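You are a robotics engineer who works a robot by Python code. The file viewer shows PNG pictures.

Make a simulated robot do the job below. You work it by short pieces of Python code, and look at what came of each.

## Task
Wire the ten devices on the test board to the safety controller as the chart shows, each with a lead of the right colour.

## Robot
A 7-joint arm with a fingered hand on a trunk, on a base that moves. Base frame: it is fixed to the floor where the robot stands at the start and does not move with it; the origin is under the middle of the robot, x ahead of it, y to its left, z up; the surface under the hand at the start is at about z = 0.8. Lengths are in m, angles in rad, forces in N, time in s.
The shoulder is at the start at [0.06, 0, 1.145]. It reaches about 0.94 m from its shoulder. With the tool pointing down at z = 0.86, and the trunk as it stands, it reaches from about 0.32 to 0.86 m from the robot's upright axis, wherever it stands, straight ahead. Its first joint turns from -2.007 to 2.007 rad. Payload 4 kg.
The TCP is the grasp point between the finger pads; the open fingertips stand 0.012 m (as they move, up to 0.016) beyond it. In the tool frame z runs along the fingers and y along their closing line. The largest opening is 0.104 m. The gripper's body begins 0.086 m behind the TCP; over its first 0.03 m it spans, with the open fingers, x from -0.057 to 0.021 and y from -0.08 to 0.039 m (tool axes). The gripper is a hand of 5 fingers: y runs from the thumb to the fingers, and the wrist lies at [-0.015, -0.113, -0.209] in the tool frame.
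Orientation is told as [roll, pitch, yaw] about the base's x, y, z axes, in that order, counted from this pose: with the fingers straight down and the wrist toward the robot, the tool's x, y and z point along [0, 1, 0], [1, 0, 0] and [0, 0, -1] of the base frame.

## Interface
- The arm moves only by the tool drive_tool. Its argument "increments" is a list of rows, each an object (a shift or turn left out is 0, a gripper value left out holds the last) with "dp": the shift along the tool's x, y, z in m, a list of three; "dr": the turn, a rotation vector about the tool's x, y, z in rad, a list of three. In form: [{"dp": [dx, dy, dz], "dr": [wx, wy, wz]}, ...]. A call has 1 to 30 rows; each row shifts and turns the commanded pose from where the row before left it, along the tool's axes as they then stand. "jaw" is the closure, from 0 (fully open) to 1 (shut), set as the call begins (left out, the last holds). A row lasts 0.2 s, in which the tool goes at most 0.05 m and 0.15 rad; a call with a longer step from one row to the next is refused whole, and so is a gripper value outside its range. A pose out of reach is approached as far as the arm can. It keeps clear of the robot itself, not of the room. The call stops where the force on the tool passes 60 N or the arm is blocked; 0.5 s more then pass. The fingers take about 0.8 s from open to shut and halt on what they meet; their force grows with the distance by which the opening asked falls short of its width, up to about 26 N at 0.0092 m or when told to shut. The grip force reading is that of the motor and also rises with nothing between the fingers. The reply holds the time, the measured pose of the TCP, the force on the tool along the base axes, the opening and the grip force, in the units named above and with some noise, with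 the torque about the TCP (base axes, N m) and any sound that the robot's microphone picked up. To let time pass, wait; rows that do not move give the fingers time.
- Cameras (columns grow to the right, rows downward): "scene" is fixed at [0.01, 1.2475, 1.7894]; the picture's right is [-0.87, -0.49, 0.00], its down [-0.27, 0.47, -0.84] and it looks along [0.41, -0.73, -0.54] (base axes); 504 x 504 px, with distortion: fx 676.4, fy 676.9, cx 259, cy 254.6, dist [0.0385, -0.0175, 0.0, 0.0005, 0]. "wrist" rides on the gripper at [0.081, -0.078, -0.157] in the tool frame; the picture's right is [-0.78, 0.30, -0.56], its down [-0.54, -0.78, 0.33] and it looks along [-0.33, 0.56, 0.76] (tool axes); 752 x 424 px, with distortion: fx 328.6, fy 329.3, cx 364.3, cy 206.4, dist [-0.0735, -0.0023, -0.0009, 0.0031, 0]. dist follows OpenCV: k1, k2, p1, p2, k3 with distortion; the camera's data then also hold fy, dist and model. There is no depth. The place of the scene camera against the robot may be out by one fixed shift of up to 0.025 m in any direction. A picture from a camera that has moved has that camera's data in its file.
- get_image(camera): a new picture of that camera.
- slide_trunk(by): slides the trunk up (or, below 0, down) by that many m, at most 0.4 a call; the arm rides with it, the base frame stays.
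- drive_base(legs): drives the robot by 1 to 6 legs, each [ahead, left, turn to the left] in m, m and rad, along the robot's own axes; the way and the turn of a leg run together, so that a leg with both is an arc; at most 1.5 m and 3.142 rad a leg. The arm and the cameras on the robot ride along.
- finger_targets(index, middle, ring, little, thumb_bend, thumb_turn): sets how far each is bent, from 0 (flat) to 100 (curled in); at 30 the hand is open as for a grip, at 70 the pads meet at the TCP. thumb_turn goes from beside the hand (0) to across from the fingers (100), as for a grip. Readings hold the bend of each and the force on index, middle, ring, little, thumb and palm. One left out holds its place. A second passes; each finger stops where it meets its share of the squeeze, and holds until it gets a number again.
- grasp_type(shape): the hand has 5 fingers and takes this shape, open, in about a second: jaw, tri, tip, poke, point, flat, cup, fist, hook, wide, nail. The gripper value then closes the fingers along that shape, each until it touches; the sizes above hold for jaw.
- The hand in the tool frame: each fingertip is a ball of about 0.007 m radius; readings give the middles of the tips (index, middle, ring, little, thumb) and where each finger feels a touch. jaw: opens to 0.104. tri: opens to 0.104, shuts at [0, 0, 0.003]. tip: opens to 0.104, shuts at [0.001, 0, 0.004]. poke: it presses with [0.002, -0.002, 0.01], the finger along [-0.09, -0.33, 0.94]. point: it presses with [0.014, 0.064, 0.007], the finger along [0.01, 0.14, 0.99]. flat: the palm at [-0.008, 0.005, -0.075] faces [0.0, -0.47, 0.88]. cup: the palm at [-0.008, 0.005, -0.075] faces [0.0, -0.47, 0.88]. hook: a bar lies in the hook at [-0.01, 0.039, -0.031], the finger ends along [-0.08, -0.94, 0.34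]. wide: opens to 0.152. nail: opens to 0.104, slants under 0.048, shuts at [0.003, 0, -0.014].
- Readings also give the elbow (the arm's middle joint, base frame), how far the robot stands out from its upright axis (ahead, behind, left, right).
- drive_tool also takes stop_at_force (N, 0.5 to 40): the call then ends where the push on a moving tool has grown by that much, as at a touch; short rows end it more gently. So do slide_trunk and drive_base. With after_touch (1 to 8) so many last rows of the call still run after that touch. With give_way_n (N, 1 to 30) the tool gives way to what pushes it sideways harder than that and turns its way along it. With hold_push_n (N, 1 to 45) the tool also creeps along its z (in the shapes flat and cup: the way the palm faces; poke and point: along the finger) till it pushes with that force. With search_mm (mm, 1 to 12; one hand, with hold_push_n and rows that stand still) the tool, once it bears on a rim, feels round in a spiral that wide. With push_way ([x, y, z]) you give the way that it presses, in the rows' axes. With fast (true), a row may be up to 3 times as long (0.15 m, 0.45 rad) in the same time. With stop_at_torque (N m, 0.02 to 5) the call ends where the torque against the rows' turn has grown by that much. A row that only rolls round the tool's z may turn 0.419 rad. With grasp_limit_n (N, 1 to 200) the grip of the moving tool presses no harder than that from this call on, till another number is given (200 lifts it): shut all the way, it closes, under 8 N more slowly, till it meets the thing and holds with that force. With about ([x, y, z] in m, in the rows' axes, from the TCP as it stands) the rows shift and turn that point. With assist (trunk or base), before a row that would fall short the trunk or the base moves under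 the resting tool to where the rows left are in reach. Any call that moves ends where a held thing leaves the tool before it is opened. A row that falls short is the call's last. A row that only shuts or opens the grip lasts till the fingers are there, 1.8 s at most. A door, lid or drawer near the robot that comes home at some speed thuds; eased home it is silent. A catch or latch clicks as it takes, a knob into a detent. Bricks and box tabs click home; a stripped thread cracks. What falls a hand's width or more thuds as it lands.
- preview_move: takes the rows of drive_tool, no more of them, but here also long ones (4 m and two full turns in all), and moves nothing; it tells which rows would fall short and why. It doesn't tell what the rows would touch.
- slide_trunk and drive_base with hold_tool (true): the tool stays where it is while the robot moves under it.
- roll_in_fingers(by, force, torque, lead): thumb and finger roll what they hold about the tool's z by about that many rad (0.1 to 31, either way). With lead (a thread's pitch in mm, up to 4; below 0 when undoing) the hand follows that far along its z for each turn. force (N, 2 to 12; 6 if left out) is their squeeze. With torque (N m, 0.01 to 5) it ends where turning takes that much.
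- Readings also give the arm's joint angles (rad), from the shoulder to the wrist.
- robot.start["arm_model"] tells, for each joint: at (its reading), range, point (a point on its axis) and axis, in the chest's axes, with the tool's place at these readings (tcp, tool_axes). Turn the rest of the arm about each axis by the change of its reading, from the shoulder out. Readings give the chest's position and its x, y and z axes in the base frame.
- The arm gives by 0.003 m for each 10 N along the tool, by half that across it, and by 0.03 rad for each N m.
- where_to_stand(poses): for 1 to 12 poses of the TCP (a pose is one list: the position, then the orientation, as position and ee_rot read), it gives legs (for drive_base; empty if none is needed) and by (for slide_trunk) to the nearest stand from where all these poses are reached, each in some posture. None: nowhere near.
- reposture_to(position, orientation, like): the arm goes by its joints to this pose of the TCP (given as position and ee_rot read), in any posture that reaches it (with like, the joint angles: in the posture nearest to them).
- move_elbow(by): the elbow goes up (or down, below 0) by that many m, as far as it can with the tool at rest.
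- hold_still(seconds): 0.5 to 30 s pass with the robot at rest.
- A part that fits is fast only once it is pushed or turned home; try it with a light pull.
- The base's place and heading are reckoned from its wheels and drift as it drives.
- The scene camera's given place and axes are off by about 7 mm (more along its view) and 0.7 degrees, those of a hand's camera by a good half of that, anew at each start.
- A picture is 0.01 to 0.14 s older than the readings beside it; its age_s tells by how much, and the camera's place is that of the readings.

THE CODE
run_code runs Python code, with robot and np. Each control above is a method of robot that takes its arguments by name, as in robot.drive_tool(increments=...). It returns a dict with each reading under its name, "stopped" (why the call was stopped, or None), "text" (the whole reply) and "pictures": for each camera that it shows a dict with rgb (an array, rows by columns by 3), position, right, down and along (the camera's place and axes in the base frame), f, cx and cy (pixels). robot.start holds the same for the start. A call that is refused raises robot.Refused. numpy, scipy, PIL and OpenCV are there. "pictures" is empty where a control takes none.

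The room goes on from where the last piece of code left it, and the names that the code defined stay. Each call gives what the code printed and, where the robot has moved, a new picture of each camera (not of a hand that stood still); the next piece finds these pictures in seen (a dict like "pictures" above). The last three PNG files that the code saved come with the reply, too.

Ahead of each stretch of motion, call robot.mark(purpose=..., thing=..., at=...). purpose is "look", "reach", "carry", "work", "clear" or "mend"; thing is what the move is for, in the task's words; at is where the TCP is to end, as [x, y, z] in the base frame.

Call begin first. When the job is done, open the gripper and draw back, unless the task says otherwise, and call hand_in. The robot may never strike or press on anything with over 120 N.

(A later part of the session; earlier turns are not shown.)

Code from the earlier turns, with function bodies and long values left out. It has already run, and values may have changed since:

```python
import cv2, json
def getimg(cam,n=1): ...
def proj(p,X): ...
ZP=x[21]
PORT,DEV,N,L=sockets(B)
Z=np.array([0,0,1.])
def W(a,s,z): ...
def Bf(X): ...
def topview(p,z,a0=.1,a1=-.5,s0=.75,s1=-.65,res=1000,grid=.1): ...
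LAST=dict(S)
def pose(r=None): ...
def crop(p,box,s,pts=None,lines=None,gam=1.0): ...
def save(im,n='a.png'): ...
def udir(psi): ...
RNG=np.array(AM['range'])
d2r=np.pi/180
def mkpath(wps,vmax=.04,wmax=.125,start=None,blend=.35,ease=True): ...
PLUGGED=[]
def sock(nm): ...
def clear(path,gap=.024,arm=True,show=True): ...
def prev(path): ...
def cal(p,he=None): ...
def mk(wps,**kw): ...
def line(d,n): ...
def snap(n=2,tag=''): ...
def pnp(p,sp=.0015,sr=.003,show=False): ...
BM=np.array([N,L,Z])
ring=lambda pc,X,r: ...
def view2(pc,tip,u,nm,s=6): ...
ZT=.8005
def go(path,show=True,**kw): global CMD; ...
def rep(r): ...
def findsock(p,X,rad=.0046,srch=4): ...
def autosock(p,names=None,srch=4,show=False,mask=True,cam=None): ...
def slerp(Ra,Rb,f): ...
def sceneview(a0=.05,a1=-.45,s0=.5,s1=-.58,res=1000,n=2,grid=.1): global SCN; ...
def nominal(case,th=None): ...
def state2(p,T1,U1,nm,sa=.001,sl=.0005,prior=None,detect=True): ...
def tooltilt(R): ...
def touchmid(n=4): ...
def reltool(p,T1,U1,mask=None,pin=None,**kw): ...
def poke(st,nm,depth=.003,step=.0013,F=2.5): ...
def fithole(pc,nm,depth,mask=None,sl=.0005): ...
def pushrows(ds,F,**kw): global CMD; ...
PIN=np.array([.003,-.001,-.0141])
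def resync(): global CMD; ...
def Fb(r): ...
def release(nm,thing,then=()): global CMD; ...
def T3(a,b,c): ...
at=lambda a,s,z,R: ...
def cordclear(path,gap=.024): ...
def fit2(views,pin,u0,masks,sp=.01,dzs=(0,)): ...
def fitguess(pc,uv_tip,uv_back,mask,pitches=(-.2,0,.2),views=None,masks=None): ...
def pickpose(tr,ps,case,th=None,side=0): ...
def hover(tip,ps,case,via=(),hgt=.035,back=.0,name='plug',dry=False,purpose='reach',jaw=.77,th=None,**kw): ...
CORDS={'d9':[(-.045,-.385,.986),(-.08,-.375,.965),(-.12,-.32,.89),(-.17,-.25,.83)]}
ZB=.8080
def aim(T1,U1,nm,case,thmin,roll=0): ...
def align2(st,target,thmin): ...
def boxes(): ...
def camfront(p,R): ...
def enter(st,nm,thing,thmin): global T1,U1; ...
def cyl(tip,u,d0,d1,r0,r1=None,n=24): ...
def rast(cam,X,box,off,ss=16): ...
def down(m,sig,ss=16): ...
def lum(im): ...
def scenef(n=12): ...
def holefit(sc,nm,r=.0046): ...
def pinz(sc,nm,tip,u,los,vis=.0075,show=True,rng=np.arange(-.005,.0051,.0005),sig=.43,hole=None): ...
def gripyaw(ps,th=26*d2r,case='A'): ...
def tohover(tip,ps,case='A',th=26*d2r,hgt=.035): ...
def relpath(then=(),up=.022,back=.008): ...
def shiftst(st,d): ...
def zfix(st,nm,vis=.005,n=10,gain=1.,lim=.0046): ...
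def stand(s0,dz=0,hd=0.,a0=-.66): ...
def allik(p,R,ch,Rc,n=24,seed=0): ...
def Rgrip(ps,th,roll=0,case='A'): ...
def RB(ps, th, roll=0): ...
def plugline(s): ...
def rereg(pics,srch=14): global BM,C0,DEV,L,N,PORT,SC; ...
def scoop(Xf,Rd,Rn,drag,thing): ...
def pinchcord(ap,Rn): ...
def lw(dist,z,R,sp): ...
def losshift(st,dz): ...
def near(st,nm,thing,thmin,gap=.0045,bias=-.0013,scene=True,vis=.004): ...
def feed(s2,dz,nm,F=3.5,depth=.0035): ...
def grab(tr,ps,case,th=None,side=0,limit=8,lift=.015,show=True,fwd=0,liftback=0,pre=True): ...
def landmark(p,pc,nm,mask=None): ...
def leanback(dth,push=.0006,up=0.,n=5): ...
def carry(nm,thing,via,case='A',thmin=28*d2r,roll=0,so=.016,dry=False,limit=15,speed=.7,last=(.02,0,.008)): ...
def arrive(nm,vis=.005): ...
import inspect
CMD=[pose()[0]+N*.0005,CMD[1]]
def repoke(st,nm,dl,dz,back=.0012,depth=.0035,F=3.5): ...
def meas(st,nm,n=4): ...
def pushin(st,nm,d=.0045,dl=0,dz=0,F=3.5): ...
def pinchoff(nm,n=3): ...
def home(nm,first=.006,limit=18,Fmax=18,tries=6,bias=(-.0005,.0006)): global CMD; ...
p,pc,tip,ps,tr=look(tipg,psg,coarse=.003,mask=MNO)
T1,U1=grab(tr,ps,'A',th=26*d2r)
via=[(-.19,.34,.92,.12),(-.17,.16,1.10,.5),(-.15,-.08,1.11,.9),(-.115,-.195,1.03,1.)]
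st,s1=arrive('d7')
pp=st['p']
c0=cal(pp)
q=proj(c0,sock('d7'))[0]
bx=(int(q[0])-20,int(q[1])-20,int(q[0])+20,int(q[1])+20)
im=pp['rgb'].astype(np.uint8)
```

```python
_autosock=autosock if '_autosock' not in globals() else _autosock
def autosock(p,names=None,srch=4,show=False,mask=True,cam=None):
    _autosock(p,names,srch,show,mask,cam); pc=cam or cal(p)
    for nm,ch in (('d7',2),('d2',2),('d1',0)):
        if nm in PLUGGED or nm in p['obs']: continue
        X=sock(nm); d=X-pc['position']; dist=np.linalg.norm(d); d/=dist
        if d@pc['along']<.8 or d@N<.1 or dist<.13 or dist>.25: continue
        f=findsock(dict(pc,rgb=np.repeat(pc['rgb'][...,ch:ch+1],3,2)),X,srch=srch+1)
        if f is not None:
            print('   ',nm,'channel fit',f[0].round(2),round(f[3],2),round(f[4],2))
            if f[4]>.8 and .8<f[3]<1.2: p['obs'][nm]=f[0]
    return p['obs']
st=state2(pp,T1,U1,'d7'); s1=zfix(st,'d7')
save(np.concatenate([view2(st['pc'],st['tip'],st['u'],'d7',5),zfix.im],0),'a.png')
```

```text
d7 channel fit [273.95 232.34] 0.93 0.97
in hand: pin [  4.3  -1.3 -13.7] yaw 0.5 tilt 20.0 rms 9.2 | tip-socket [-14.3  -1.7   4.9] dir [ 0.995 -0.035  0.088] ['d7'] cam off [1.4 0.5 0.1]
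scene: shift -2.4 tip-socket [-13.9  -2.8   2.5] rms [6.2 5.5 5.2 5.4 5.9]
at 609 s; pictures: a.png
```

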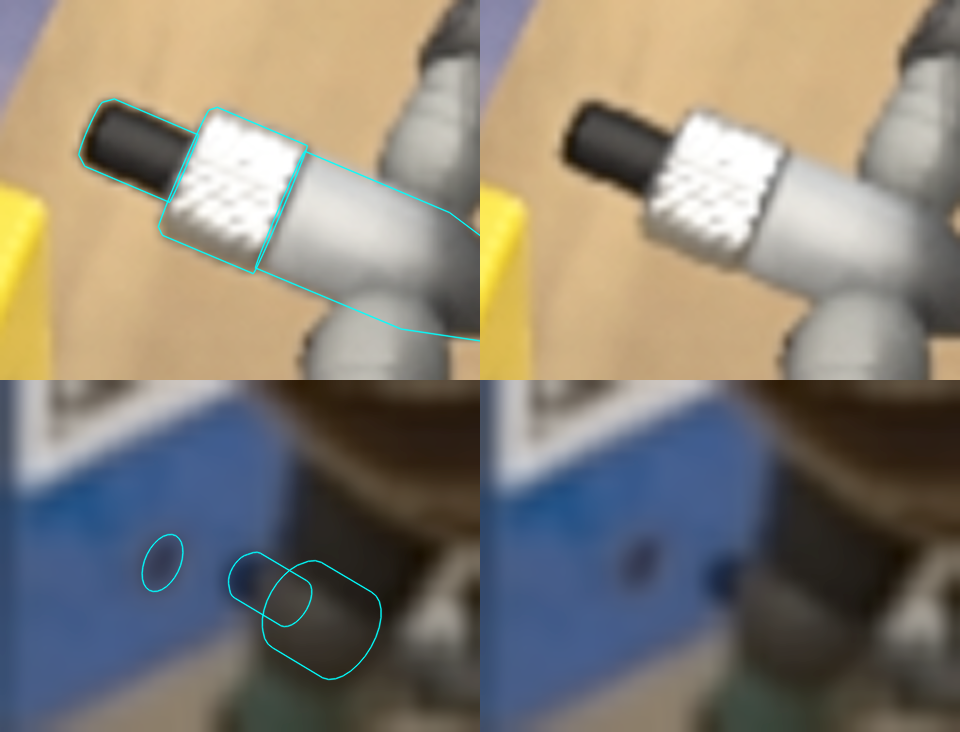

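```python
s2,s3=near(losshift(st,-.0021),'d7','grey lead plug into OIL SWITCH',24.5*d2r,bias=-.002)
```

```text
d7 channel fit [292.3  228.62] 0.96 0.96
in hand: pin [  4.2  -1.1 -13.5] yaw 0.4 tilt 20.0 rms 9.1 | tip-socket [-5.3  1.9  1.3] dir [0.996 0.031 0.083] ['d7'] cam off [ 0.5  1.6 -0.5]
biased [-4.9  1.  -0.7] [1.    0.005 0.025]
scene: shift -1.6 tip-socket [-4.6  0.2 -2.3] rms [5.7 4.6 4.2 4.8 6. ]
at 611 s; pictures: scene, wrist, a.png
```

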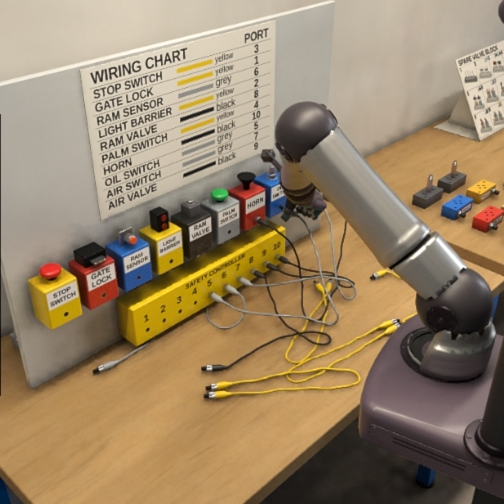

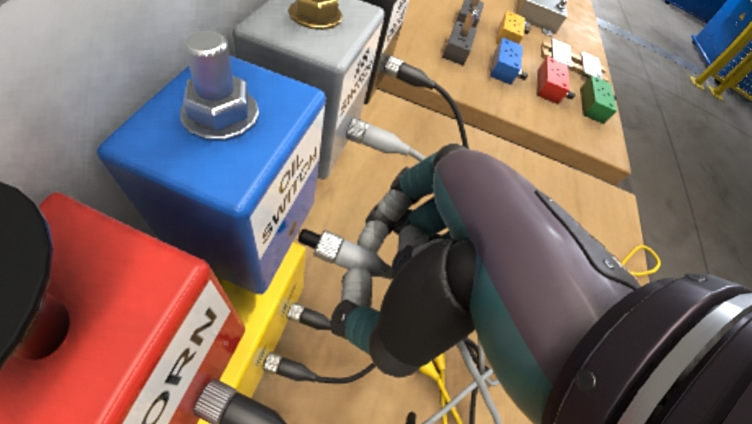

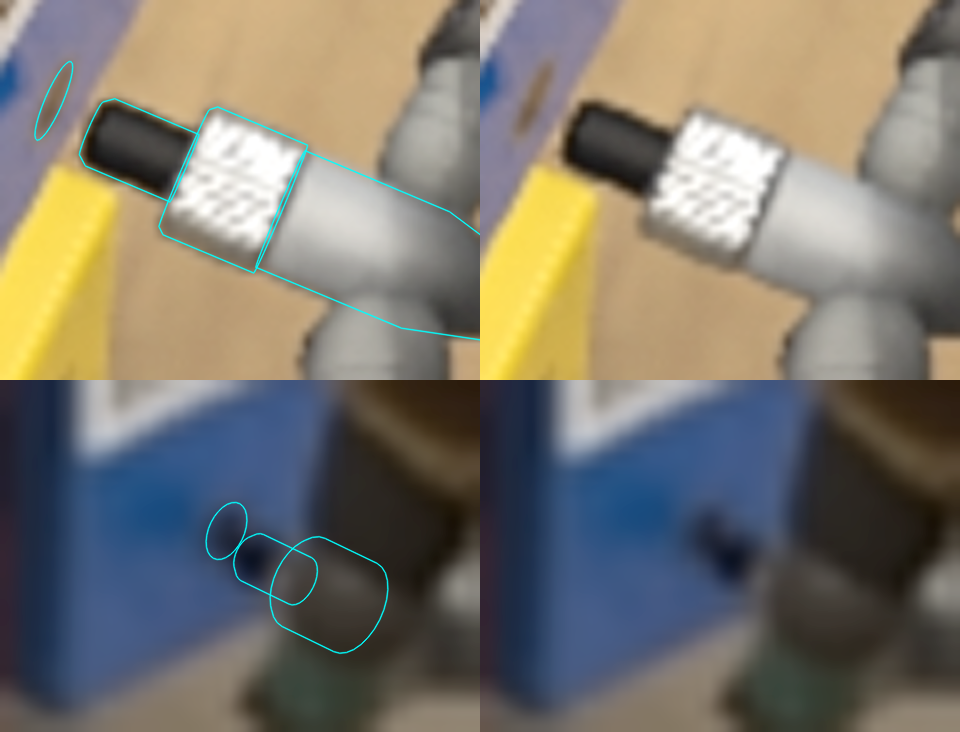

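```python
r,v=feed(s2,-.0031,'d7')
```

```text
tip-socket [-4.7  0.5 -1.8]
t 612.9 B [ -31.8 -216.2  972. ] F [-1.3 -0.7 -0.9] gap 0.009 ff [7.1, 0.1, 0.0, 0.1, 6.5]  touch [(0, [3.4, 6.9, -14.7]), (4, [2.2, -8.3, -14.8])] 
rigid [ 2.7 -1.1  0.8]
depth 2.2  side -1.0  yaw 2.3 pitch 4.9 rms 9.7
at 613 s; pictures: scene, wrist, a.png
```

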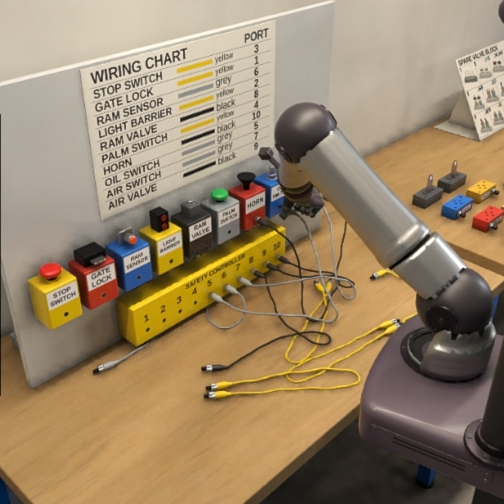

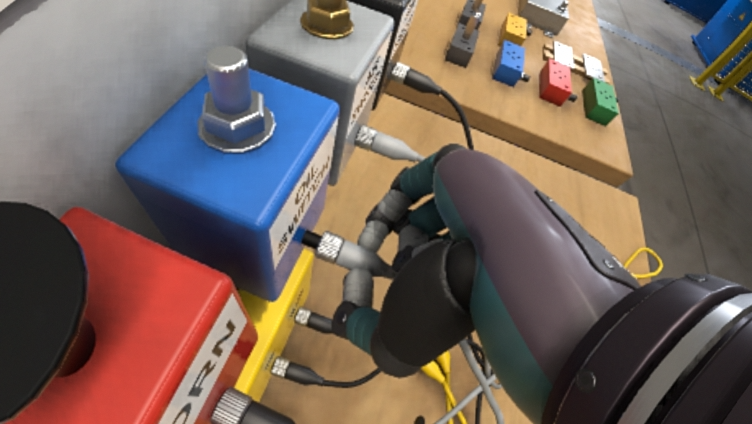

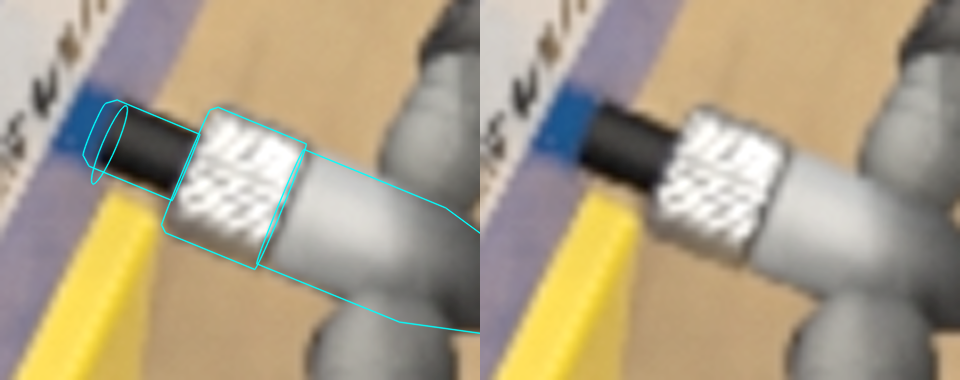

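```python
ok=home('d7',first=.009,bias=(-.0012,.0006)); print(ok)
k3=snap(1,'home'); save(crop(k3,(270,160,410,300),6,gam=.8),'a.png')
save(sceneview(0.05,-.45,.45,-.5,res=1100,n=4,grid=.1),'top.png')
```

```text
pinch-socket [-35.2  -2.3   1.1]
  push t 614.6 pinch [-30.8   0.2   1.2] F [-9.1 -1.5 -0.4] ff [16.9, 0.0] 15.2 x 0.0026 0.0021 cam -3.2  
  push t 615.8 pinch [-25.6  -0.9  -0.1] F [-10.7  -0.6   0.4] ff [17.1, 0.0] 16.7 x 0.0032 0.0021 cam -0.5  SNAP
True
at 616 s; pictures: scene, wrist, a.png, top.png
```

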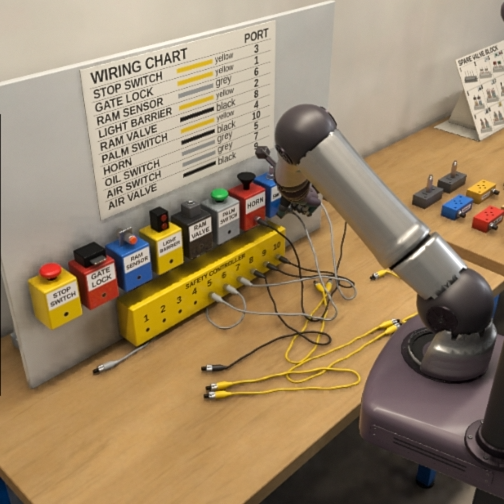

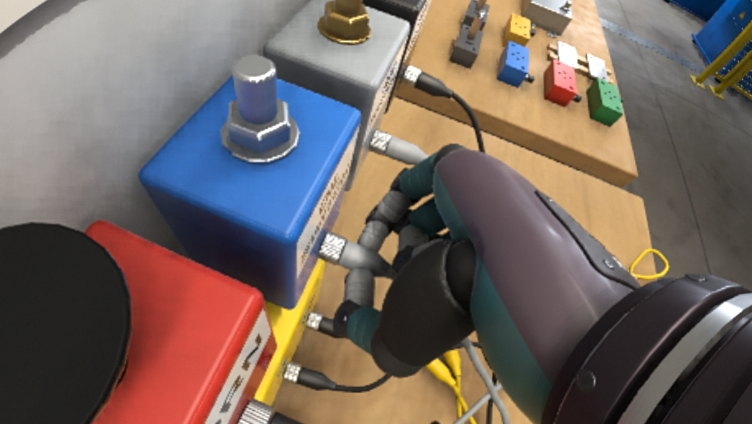

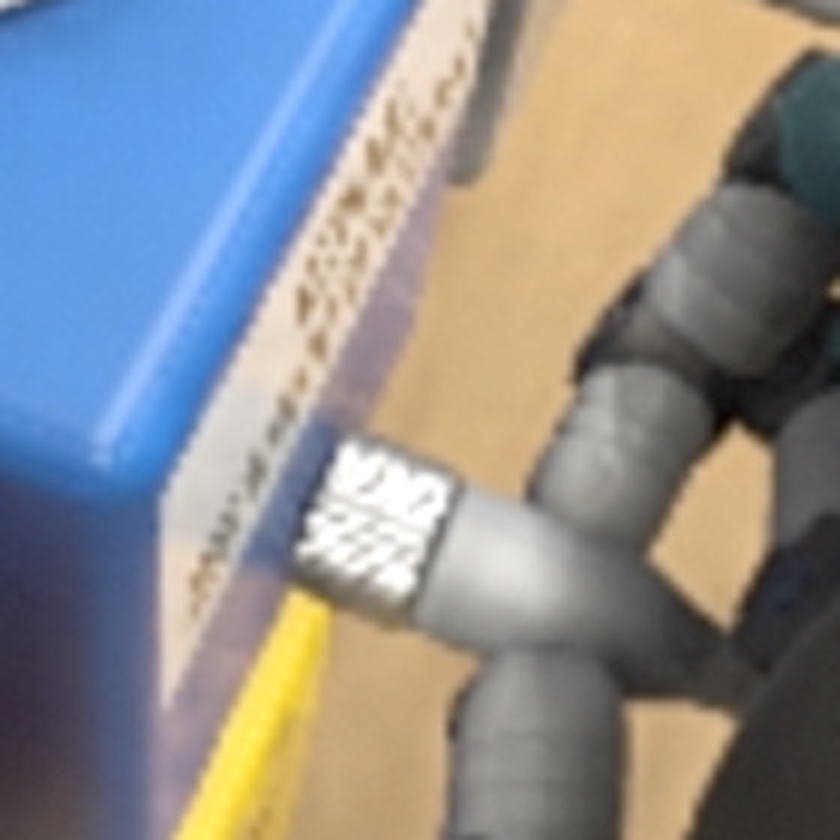

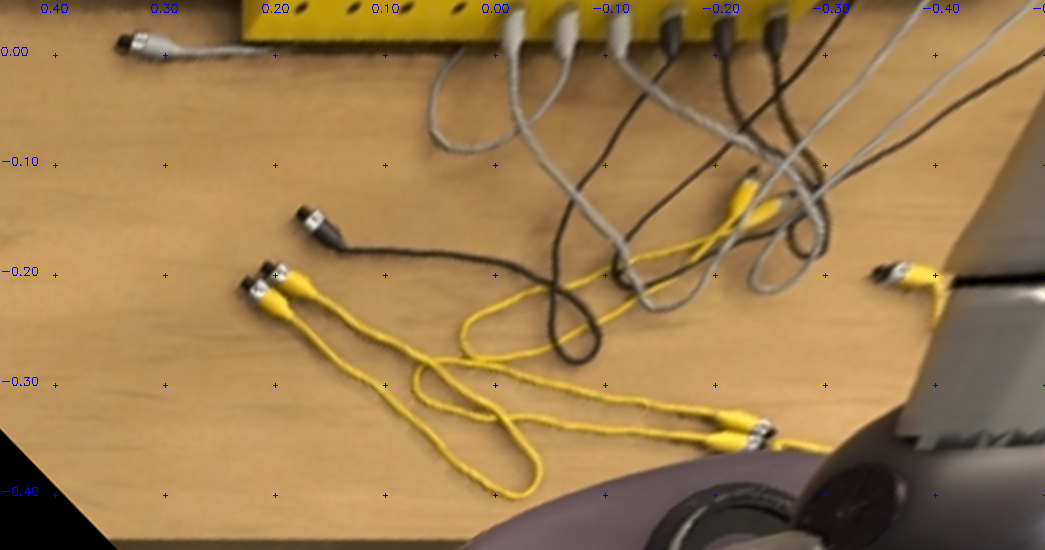

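```python
print(RNG)
save(sceneview(-.1,-.42,.22,-.3,res=2000,n=8,grid=.05),'top.png')
```

```text
[[-1.9548  1.9548]
 [-0.3142  2.7053]
 [-2.5656  2.5656]
 [ 0.0349  2.6529]
 [-2.8623  2.8623]
 [-2.0071  2.0071]
 [-3.002   3.002 ]]
at 616 s; pictures: top.png
```

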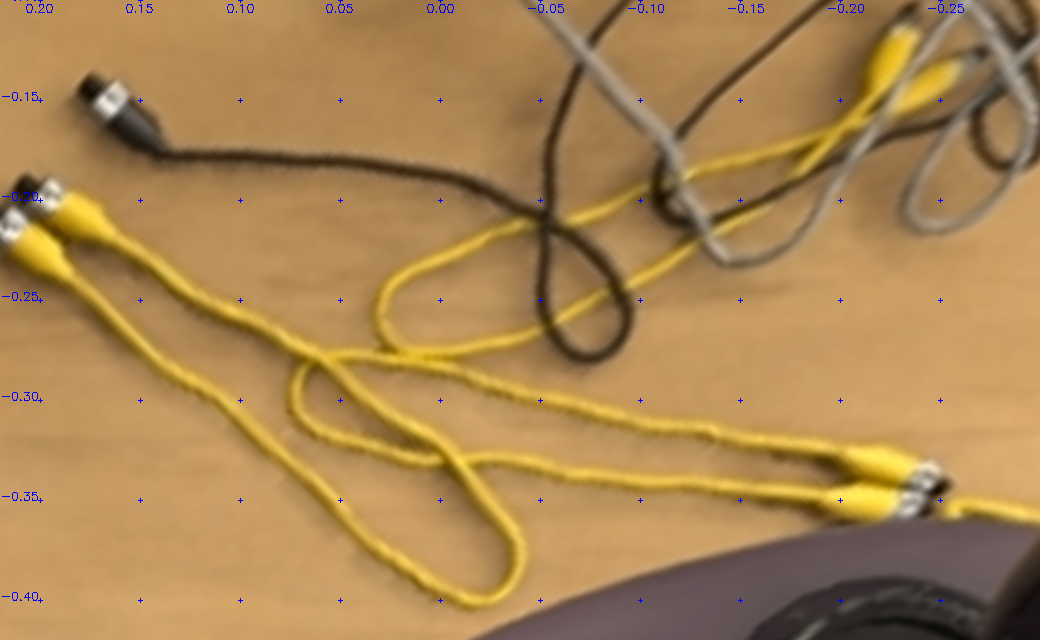

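```python
CORDS['d7']=[(-0.045,-0.214,0.986),(-0.09,-0.205,0.945),(-0.17,-0.18,0.865),(-0.225,-0.15,0.815)]
CORDS['p5']=[(-0.045,0.023,0.845),(-0.09,0.0,0.83),(-0.17,-0.09,0.815),(-0.225,-0.14,0.81)]
ap=W(-.228,0.0,ZB); Rn=gripyaw(115*d2r,15*d2r); pn=ap-Rn@PIN
p0,R0=pose()
def chain(wps,start):
    return mkpath(wps,start=start)
pa=chain([(p0+Z*.022-N*.008,R0,.4),(W(-.12,-.18,1.025),slerp(R0,Rn,.15),.8),(W(-.235,-.03,.94),slerp(R0,Rn,.85),.9),(pn+Z*.035,Rn,.7)],(p0,R0)); clear(pa); cordclear(pa)
def coarse(wps,start):
    return [start]+[(w[0],w[1]) for w in wps]
for psl,td,lean in ((225,(-.2,.44),-5),(240,(-.24,.47),-5),(175,(-.08,.38),-5)):
    u=udir(psl*d2r); Rl=gripyaw(psl*d2r,lean*d2r); Re=gripyaw(psl*d2r,10*d2r); T=W(td[0],td[1],1.2); E=T+u*.33; E[2]=.81
    wps=[(W(-.12,-.18,1.025),slerp(R0,Rn,.15)),(W(-.235,-.03,.94),slerp(R0,Rn,.85)),(pn,Rn),(W(-.32,.32,.83),gripyaw(110*d2r,15*d2r)),(W(-.27,.22,1.18),gripyaw(150*d2r,5*d2r)),(T,Rl),((T+E)/2,slerp(Rl,Re,.5)),(E,Re)]
    print(psl,Bf(E).round(3)); prev(coarse(wps,(p0,R0))); clear(mkpath(wps,start=(p0,R0)))
```

```text
rows 24 near(d,row,sphere/52): {'dev': (0.019, 0, 0), 'd6': (0.028, 0, 3), 'd8': (0.027, 0, 10)} ik 0.0 q [ 0.73  0.89  0.01  2.05 -1.49 -0.64  0.73]
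   cords {'d7': (0.001, 0, 14)}
225 [-0.433  0.207  0.81 ]
preview: every row is in reach
fingertips at the last pose, as now bent (base frame): [[0.358, 0.483, 0.826], [0.381, 0.483, 0.868], [0.398, 0.49, 0.872], [0.409, 0.496, 0.875], [0.372, 0.465, 0.828]]
rows 61 near(d,row,sphere/52): {'dev': (0.019, 0, 0), 'table': (0.004, 20, 7), 'd6': (0.026, 1, 3), 'd8': (0.027, 0, 10)} ik 0.0 q [ 0.23  0.98  0.37  2.13  0.35  0.55 -2.33]
240 [-0.405  0.184  0.81 ]
preview: every row is in reach
fingertips at the last pose, as now bent (base frame): [[0.378, 0.452, 0.826], [0.401, 0.458, 0.868], [0.415, 0.469, 0.872], [0.424, 0.478, 0.875], [0.396, 0.438, 0.828]]
rows 63 near(d,row,sphere/52): {'dev': (0.019, 0, 0), 'table': (0.004, 20, 7), 'd6': (0.026, 1, 3), 'd8': (0.027, 0, 10)} ik 0.0 q [ 0.13  0.97  0.27  2.01  0.23  0.74 -2.43]
175 [-0.409  0.409  0.81 ]
preview: every row is in reach
fingertips at the last pose, as now bent (base frame): [[0.441, 0.675, 0.826], [0.456, 0.657, 0.868], [0.472, 0.649, 0.872], [0.484, 0.644, 0.874], [0.435, 0.652, 0.827]]
rows 57 near(d,row,sphere/52): {'dev': (0.019, 0, 0), 'table': (0.004, 20, 7), 'd6': (0.026, 1, 3), 'd8': (0.027, 0, 10)} ik 0.0 q [ 0.11  1.16  0.73  2.04  0.15 -0.15 -1.16]
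at 616 s; pictures: scene, wrist
```

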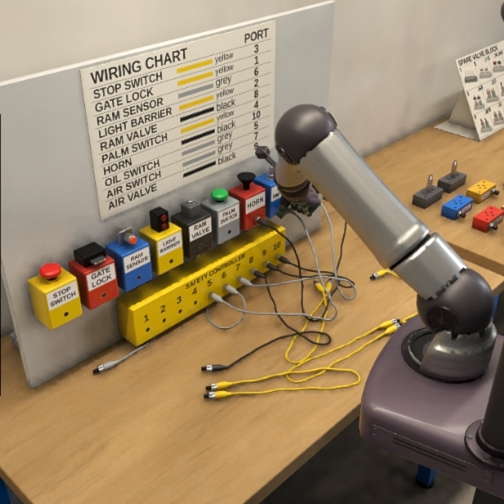

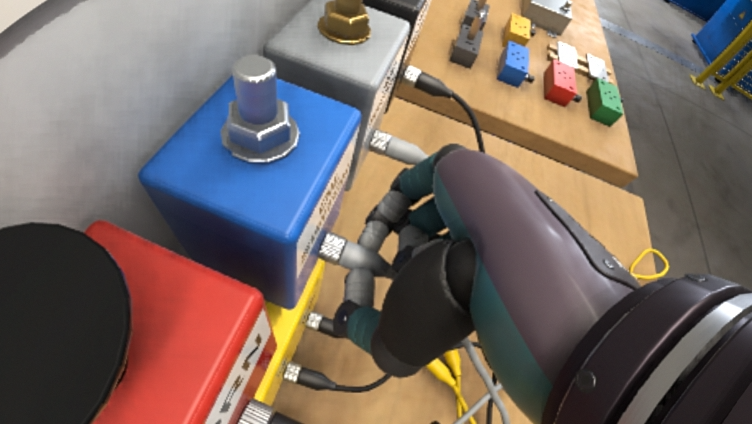

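```python
r=release('d7','grey lead plug in OIL SWITCH',then=[(W(-.075,-.205,1.012),CMD[1],.6)])
kk=snap(1,'after'); save(crop(kk,(180,40,440,424),3,gam=.8),'b.png')
path=mk([(W(-.135,-.16,1.02),slerp(CMD[1],Rn,.15),.8),(W(-.235,-.03,.94),slerp(CMD[1],Rn,.85),.9),(pn+Z*.035,Rn,.7)]); clear(path); cordclear(path)
robot.mark(purpose='reach',thing='yellow lead lying under the other cords',at=[float(v) for v in pn]); r=go(path,jaw=.8)
p=snap(2,'hover'); autosock(p); pc=pnp(p,show=True)
tv=topview(pc,ZT+.002,a0=-.17,a1=-.33,s0=.10,s1=-.08,res=5000,grid=.02); save(tv,'top.png')
```

```text
unloaded F [-3.5 -3.5  0.2]
t 620.5 B [ -74.9 -204.4 1011.2] F [ 0.  -0.4  0.3] gap 0.0267 ff [0.0, 0.0, 0.0, 0.0, 0.0]  
   off by [ 0.1  0.6 -0.8] mm 1.828 rad q [-0.012, 0.752, -0.803, 1.749, -0.012, 0.232, 1.466]
rows 26 near(d,row,sphere/52): {} ik 0.3922 q [ 0.62  0.86 -0.08  2.04  1.66  0.69  2.97]
   cords {}
t 626.2 B [-225.  -453.1  929. ] F [ 0.4 -0.4 -0.7] gap 0.0207 ff [0.0, 0.0, 0.0, 0.0, 0.0]  
   > out of reach, approached as far as the arm can: row 25 (row 25: joint 7 at its end (1 is at the shoulder); short by 0.015 m and 0.052 rad)
   off by [   2.4 -454.2  100.4] mm 0.459 rad q [0.679, 1.642, -1.833, 0.677, 1.37, 1.843, 3.002]
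at 626 s; pictures: scene, wrist, b.png, top.png
```

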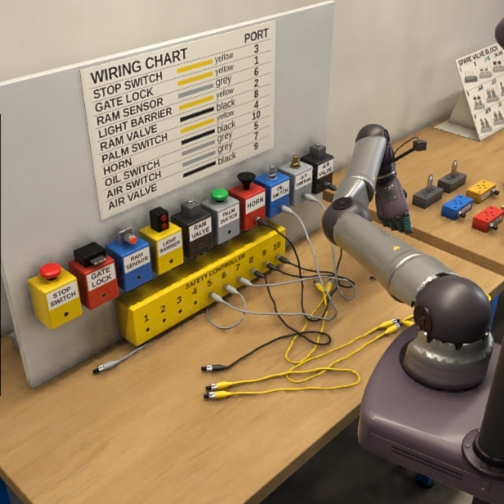

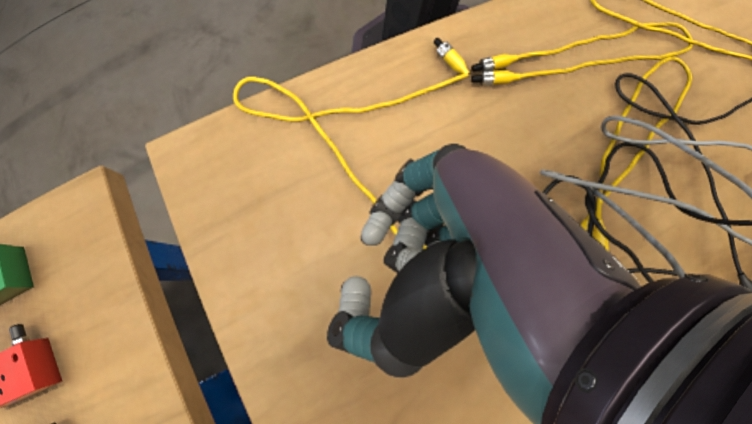

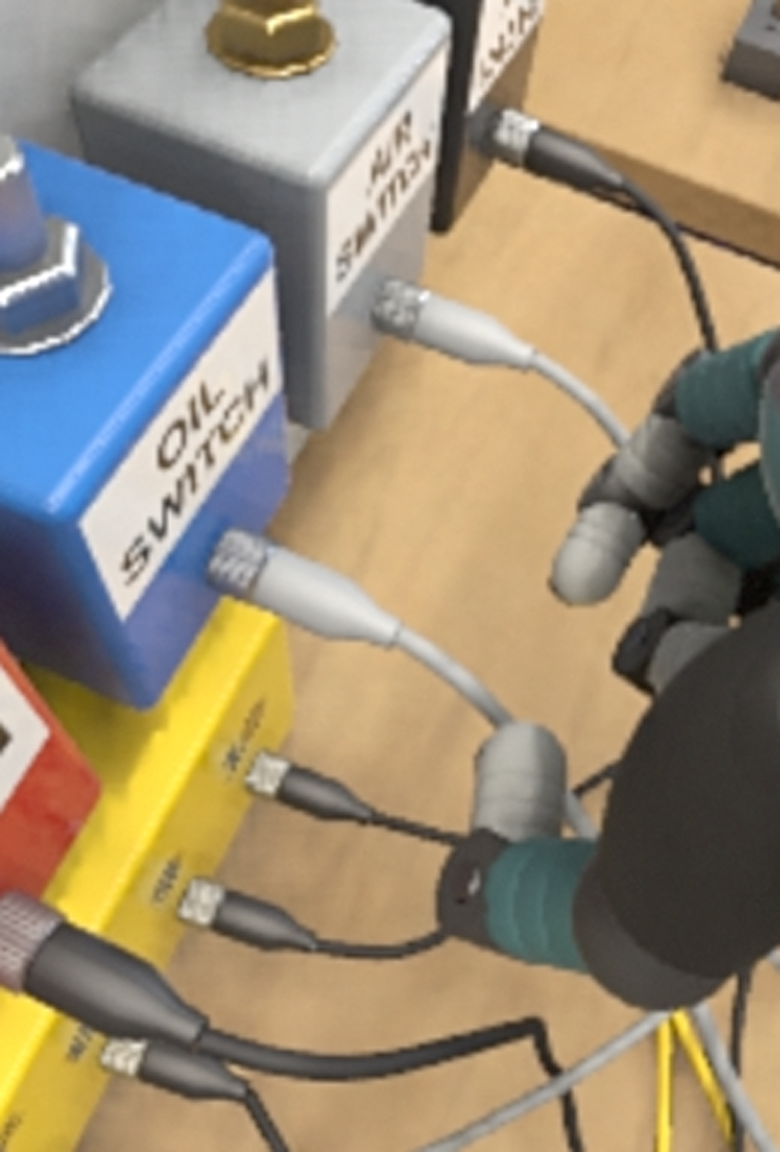

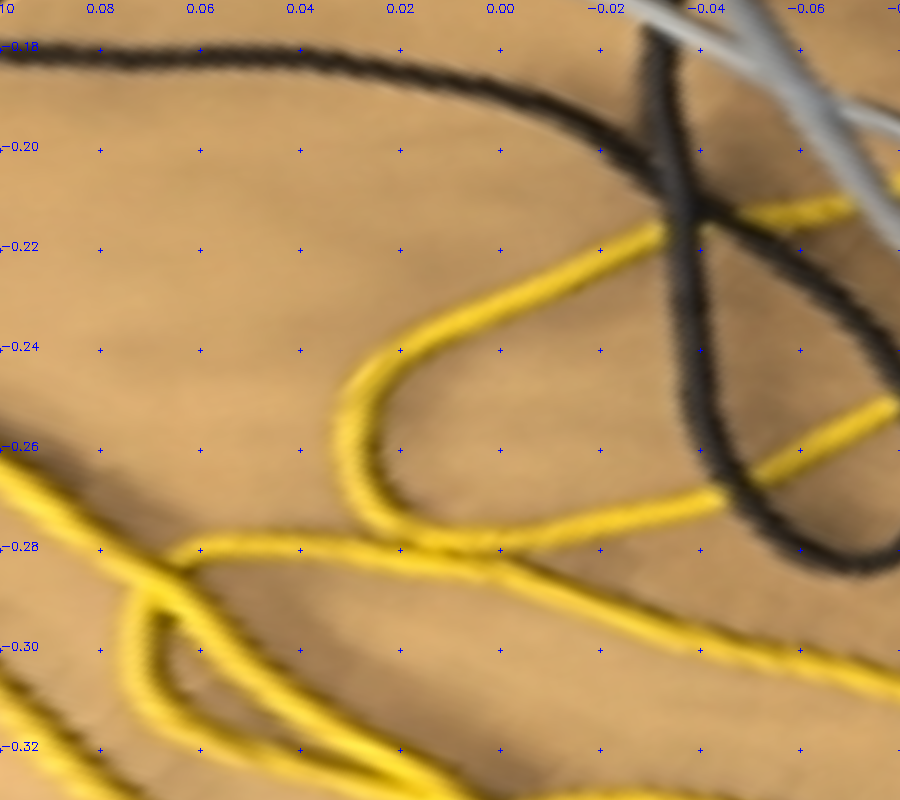

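```python
R0=np.array([[0,1,0],[1,0,0],[0,0,-1.]]).T
# make the conversion immune to that
_R00=R0.copy()
resync(); p_,R_=pose(); print(Bf(p_),BM@R_)
p=snap(3,'chk'); print(np.abs(p['Rt']-R_).max())
names=set()
for k_,f_ in list(globals().items()):
    if inspect.isfunction(f_) and f_.__code__.co_filename.startswith('code'):
        def walk(c):
            for n_ in c.co_names: names.add(n_)
            for k2 in c.co_consts:
                if inspect.iscode(k2): walk(k2)
        walk(f_.__code__)
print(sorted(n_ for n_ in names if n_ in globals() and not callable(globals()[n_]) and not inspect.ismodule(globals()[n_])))
save(cv2.resize(getimg('scene',6)['rgb'].astype(np.uint8)[130:400,180:460],None,fx=3.5,fy=3.5,interpolation=cv2.INTER_CUBIC),'a.png')
```

```text
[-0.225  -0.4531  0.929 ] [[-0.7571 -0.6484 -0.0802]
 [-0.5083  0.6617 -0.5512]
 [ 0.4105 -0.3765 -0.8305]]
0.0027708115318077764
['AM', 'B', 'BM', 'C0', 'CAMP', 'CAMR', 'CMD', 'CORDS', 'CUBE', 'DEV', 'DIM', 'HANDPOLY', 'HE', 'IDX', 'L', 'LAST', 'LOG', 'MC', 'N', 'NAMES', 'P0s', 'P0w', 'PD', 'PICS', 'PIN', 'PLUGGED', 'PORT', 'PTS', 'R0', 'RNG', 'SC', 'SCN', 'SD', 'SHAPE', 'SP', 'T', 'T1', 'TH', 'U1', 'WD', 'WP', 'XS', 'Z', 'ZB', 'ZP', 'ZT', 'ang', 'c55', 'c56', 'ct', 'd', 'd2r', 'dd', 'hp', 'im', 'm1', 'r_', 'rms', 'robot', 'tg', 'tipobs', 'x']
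at 626 s; pictures: a.png
```

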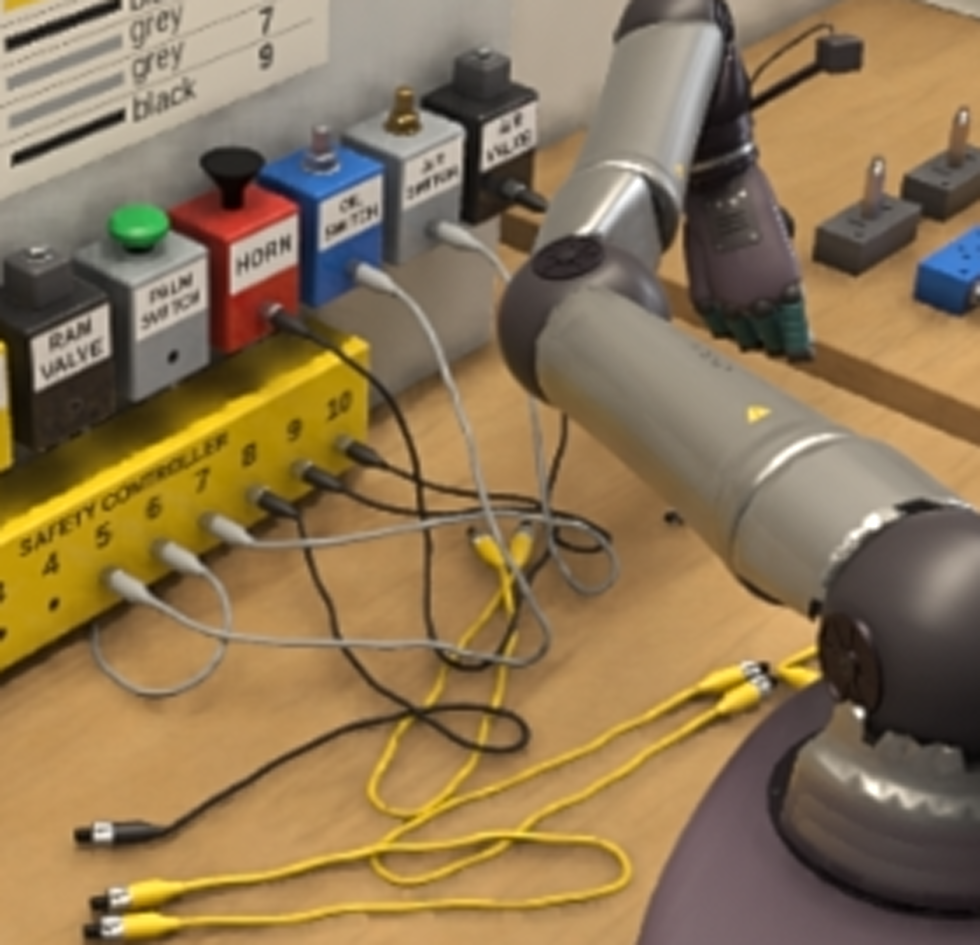

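```python
pc=cal(p)
save(topview(pc,ZP-.002,a0=-.26,a1=-.46,s0=-.14,s1=-.56,res=2400,grid=.05),'top.png')
ap=W(-.2315,0.0,ZB); Rn=gripyaw(114*d2r,15*d2r); pn=ap-Rn@PIN
wps=[(W(-.25,-.39,.975),gripyaw(-85*d2r,25*d2r),1.),(W(-.255,-.27,1.0),gripyaw(-10*d2r,22*d2r),1.),(W(-.25,-.10,.97),gripyaw(70*d2r,18*d2r),1.),(pn+Z*.07,Rn,1.),(pn+Z*.035,Rn,.6)]
path=mk(wps,wmax=.14); clear(path); cordclear(path); prev(path[:1]+path[2::2][:30])
```

```text
rows 36 near(d,row,sphere/52): {} ik 0.0127 q [ 0.6   0.83 -0.14  2.1  -1.46 -0.73  0.78]
   cords {}
preview: every row is in reach
fingertips at the last pose, as now bent (base frame): [[0.526, 0.232, 0.84], [0.508, 0.209, 0.87], [0.508, 0.19, 0.874], [0.509, 0.177, 0.877], [0.491, 0.224, 0.842]]
at 626 s; pictures: scene, wrist, top.png
```

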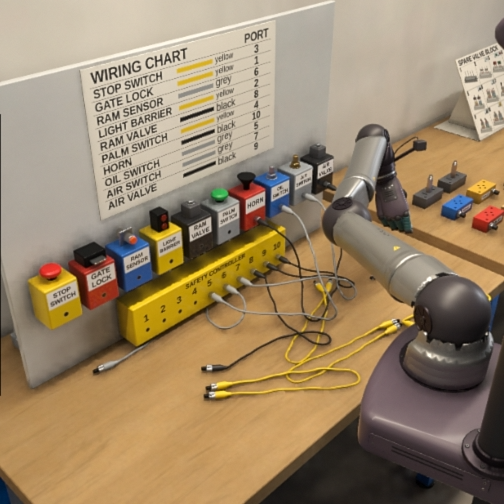

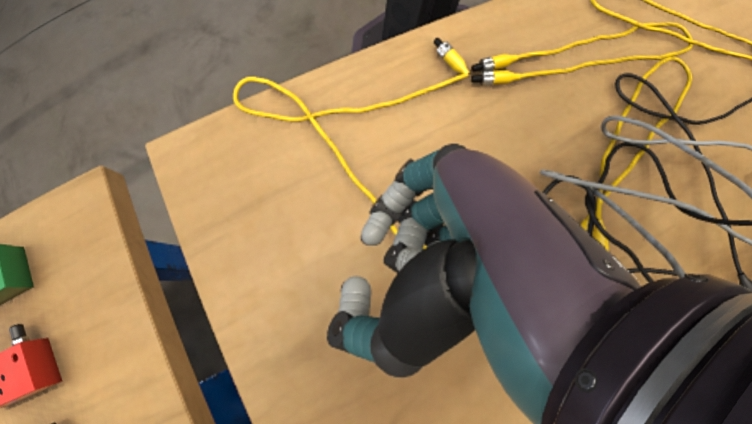

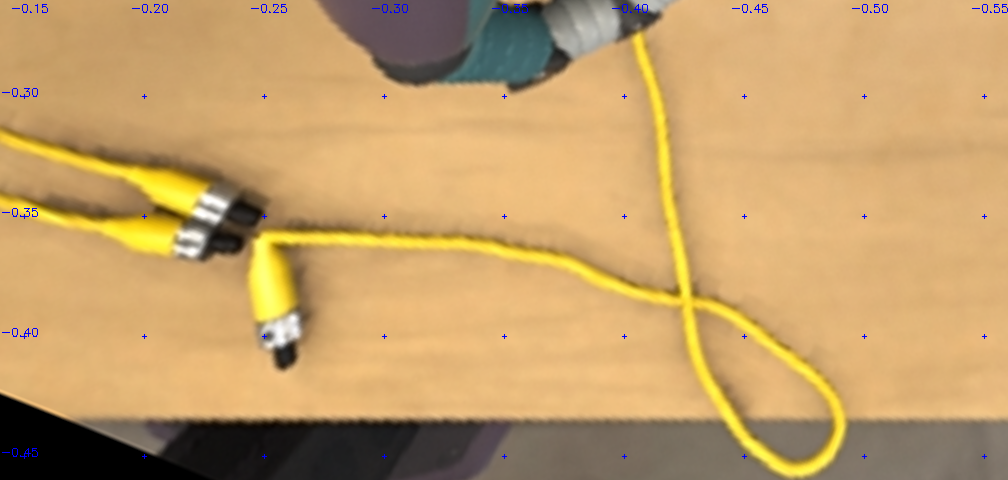

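```python
robot.mark(purpose='mend',thing='bring the hand back to the yellow lead after a wrong move',at=[float(v) for v in pn]); r=go(path,jaw=.8)
p=snap(2,'hover'); autosock(p); pc=pnp(p,show=True)
tv=topview(pc,ZT+.002,a0=-.17,a1=-.33,s0=.10,s1=-.08,res=5000,grid=.02); save(tv,'top.png')
```

```text
t 634.9 B [-228.8    2.7  827.6] F [ 0.2 -0.1  1.4] gap 0.0207 ff [0.0, 0.0, 0.1, 0.1, 0.1]  
pnp 2 shift [0.45 0.31 0.98] turn [ 0.  -1.5  0.3] rms px 0.01
at 635 s; pictures: scene, wrist, top.png
```

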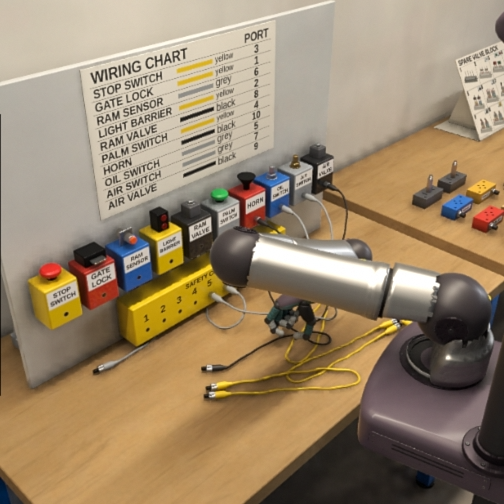

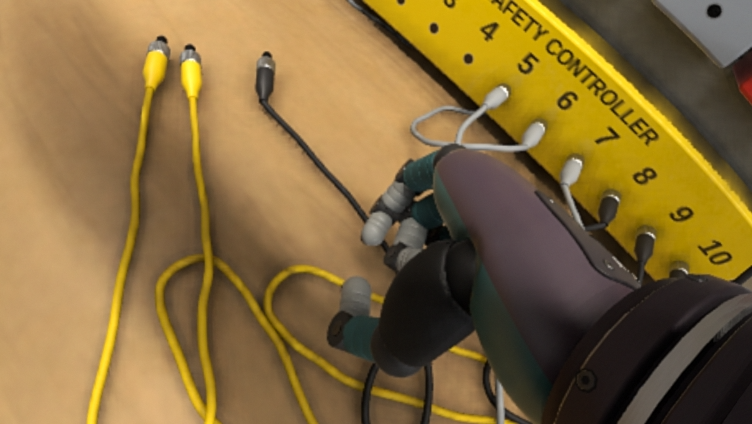

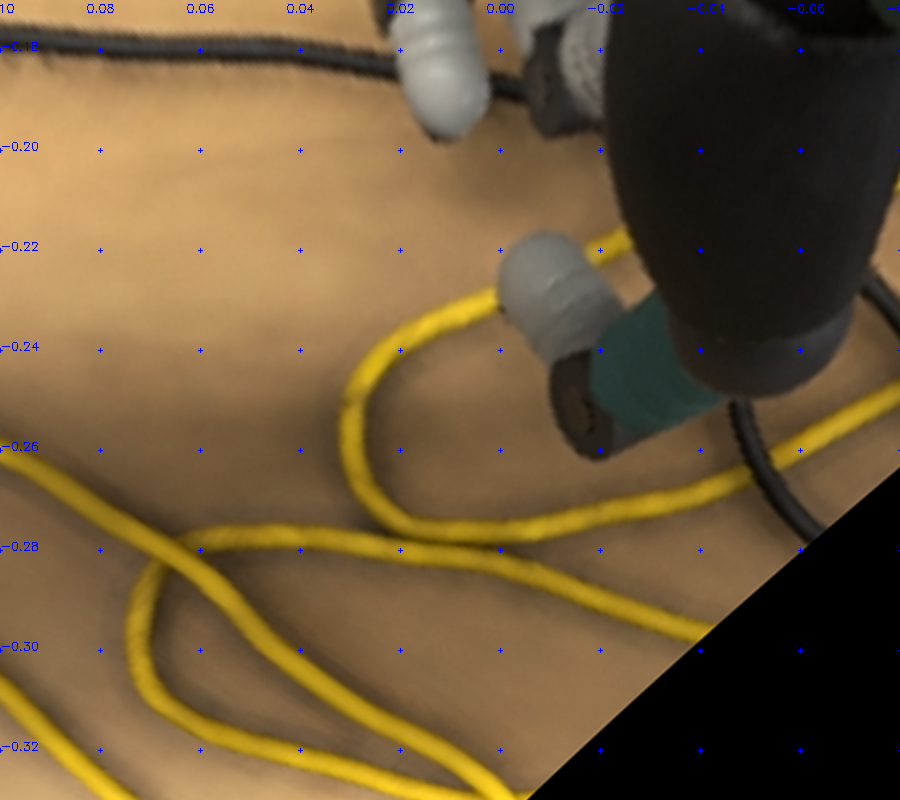

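```python
print(LAST['joint angles'],Bf(LAST['elbow']))
resync(); ap=W(-.2298,0.0,ZB)
robot.mark(purpose='reach',thing='yellow lead lying under the other cords',at=[float(v) for v in ap-Rn@PIN])
ka=pinchcord(ap,Rn)
save(crop(ka,(280,170,440,330),5,gam=.8),'a.png')
```

```text
[-0.241, 1.468, -1.14, 2.082, 2.169, 1.656, -2.012] [-0.2993  0.2136  1.1691]
t 637.7 B [-230.5    1.4  792.9] F [0.2 0.3 2. ] gap 0.0204 ff [1.0, 0.0, 0.0, 0.0, 3.7]  touch [(0, [-2.1, 14.6, -7.7]), (4, [-1.6, -20.1, -7.9])] 
   off by [-1.3  0.3 -2.7] mm 0.007 rad q [-0.208, 1.538, -1.065, 2.037, 2.243, 1.639, -2.044]
t 639.8 B [-230.1    1.5  792.8] F [ 0.1 -0.5  2.9] gap 0.0 ff [0.0, 0.0, 0.1, 0.0, 1.8]  touch [(4, [-0.4, -5.5, -7.2])] 
      tips [  5.7   4.3 -12.9   4.4 -10.1 -14.8]
at 640 s; pictures: scene, wrist, a.png
```

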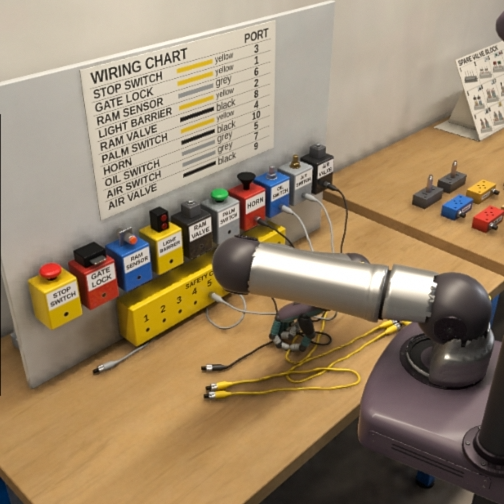

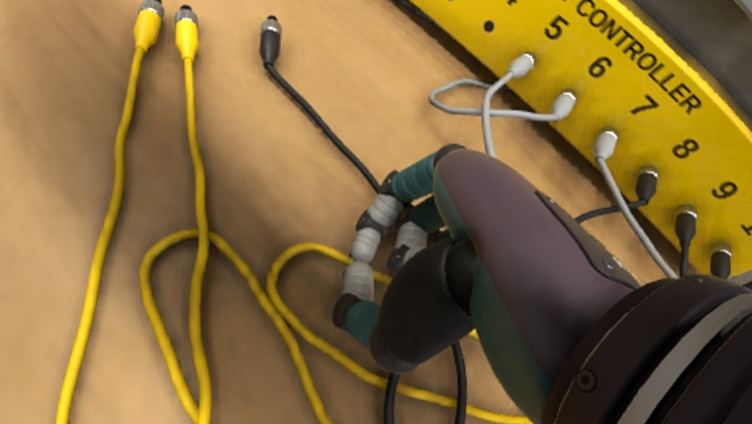

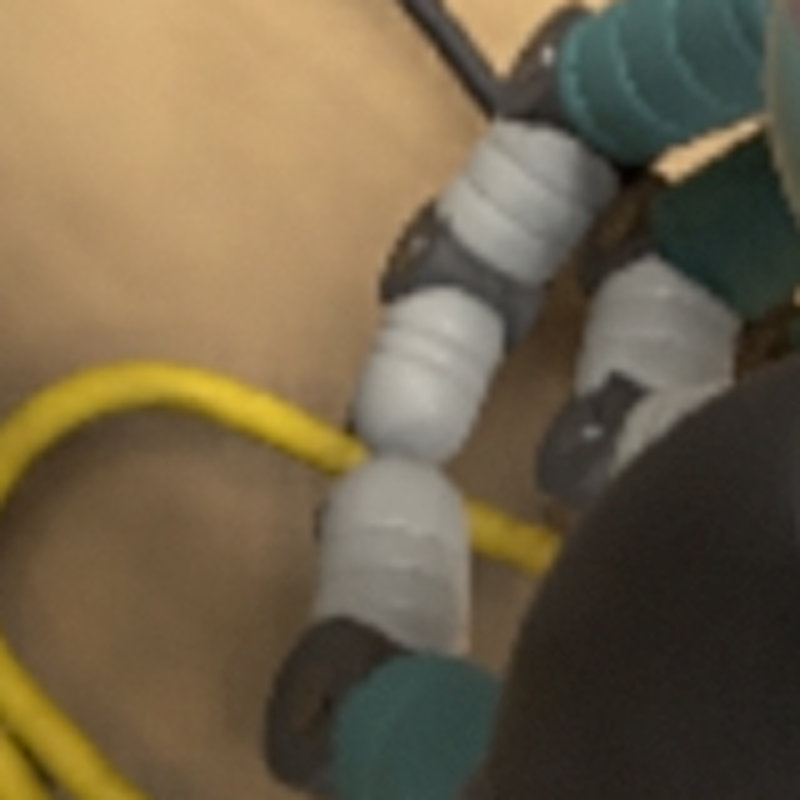

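```python
robot.mark(purpose='carry',thing='draw the yellow lead out from under the other cords',at=[float(v) for v in W(-.32,.34,.83)])
u=udir(110*d2r)
r=go(mk([(CMD[0]+Z*.012,CMD[1],.25),(CMD[0]+Z*.024+u*.02,CMD[1],.35)]),grasp_limit_n=8); rep(r); resync()
kb=snap(1,'lift'); save(crop(kb,(280,170,440,330),5,gam=.8),'a.png')
```

```text
t 641.3 B [-237.4   19.4  816.4] F [-0.8  0.2  0.6] gap 0.0 ff [0.1, 0.1, 0.0, 0.1, 0.0]  
      tips [  5.7   4.3 -12.9   2.9 -10.2 -15.2]
at 641 s; pictures: scene, wrist, a.png
```

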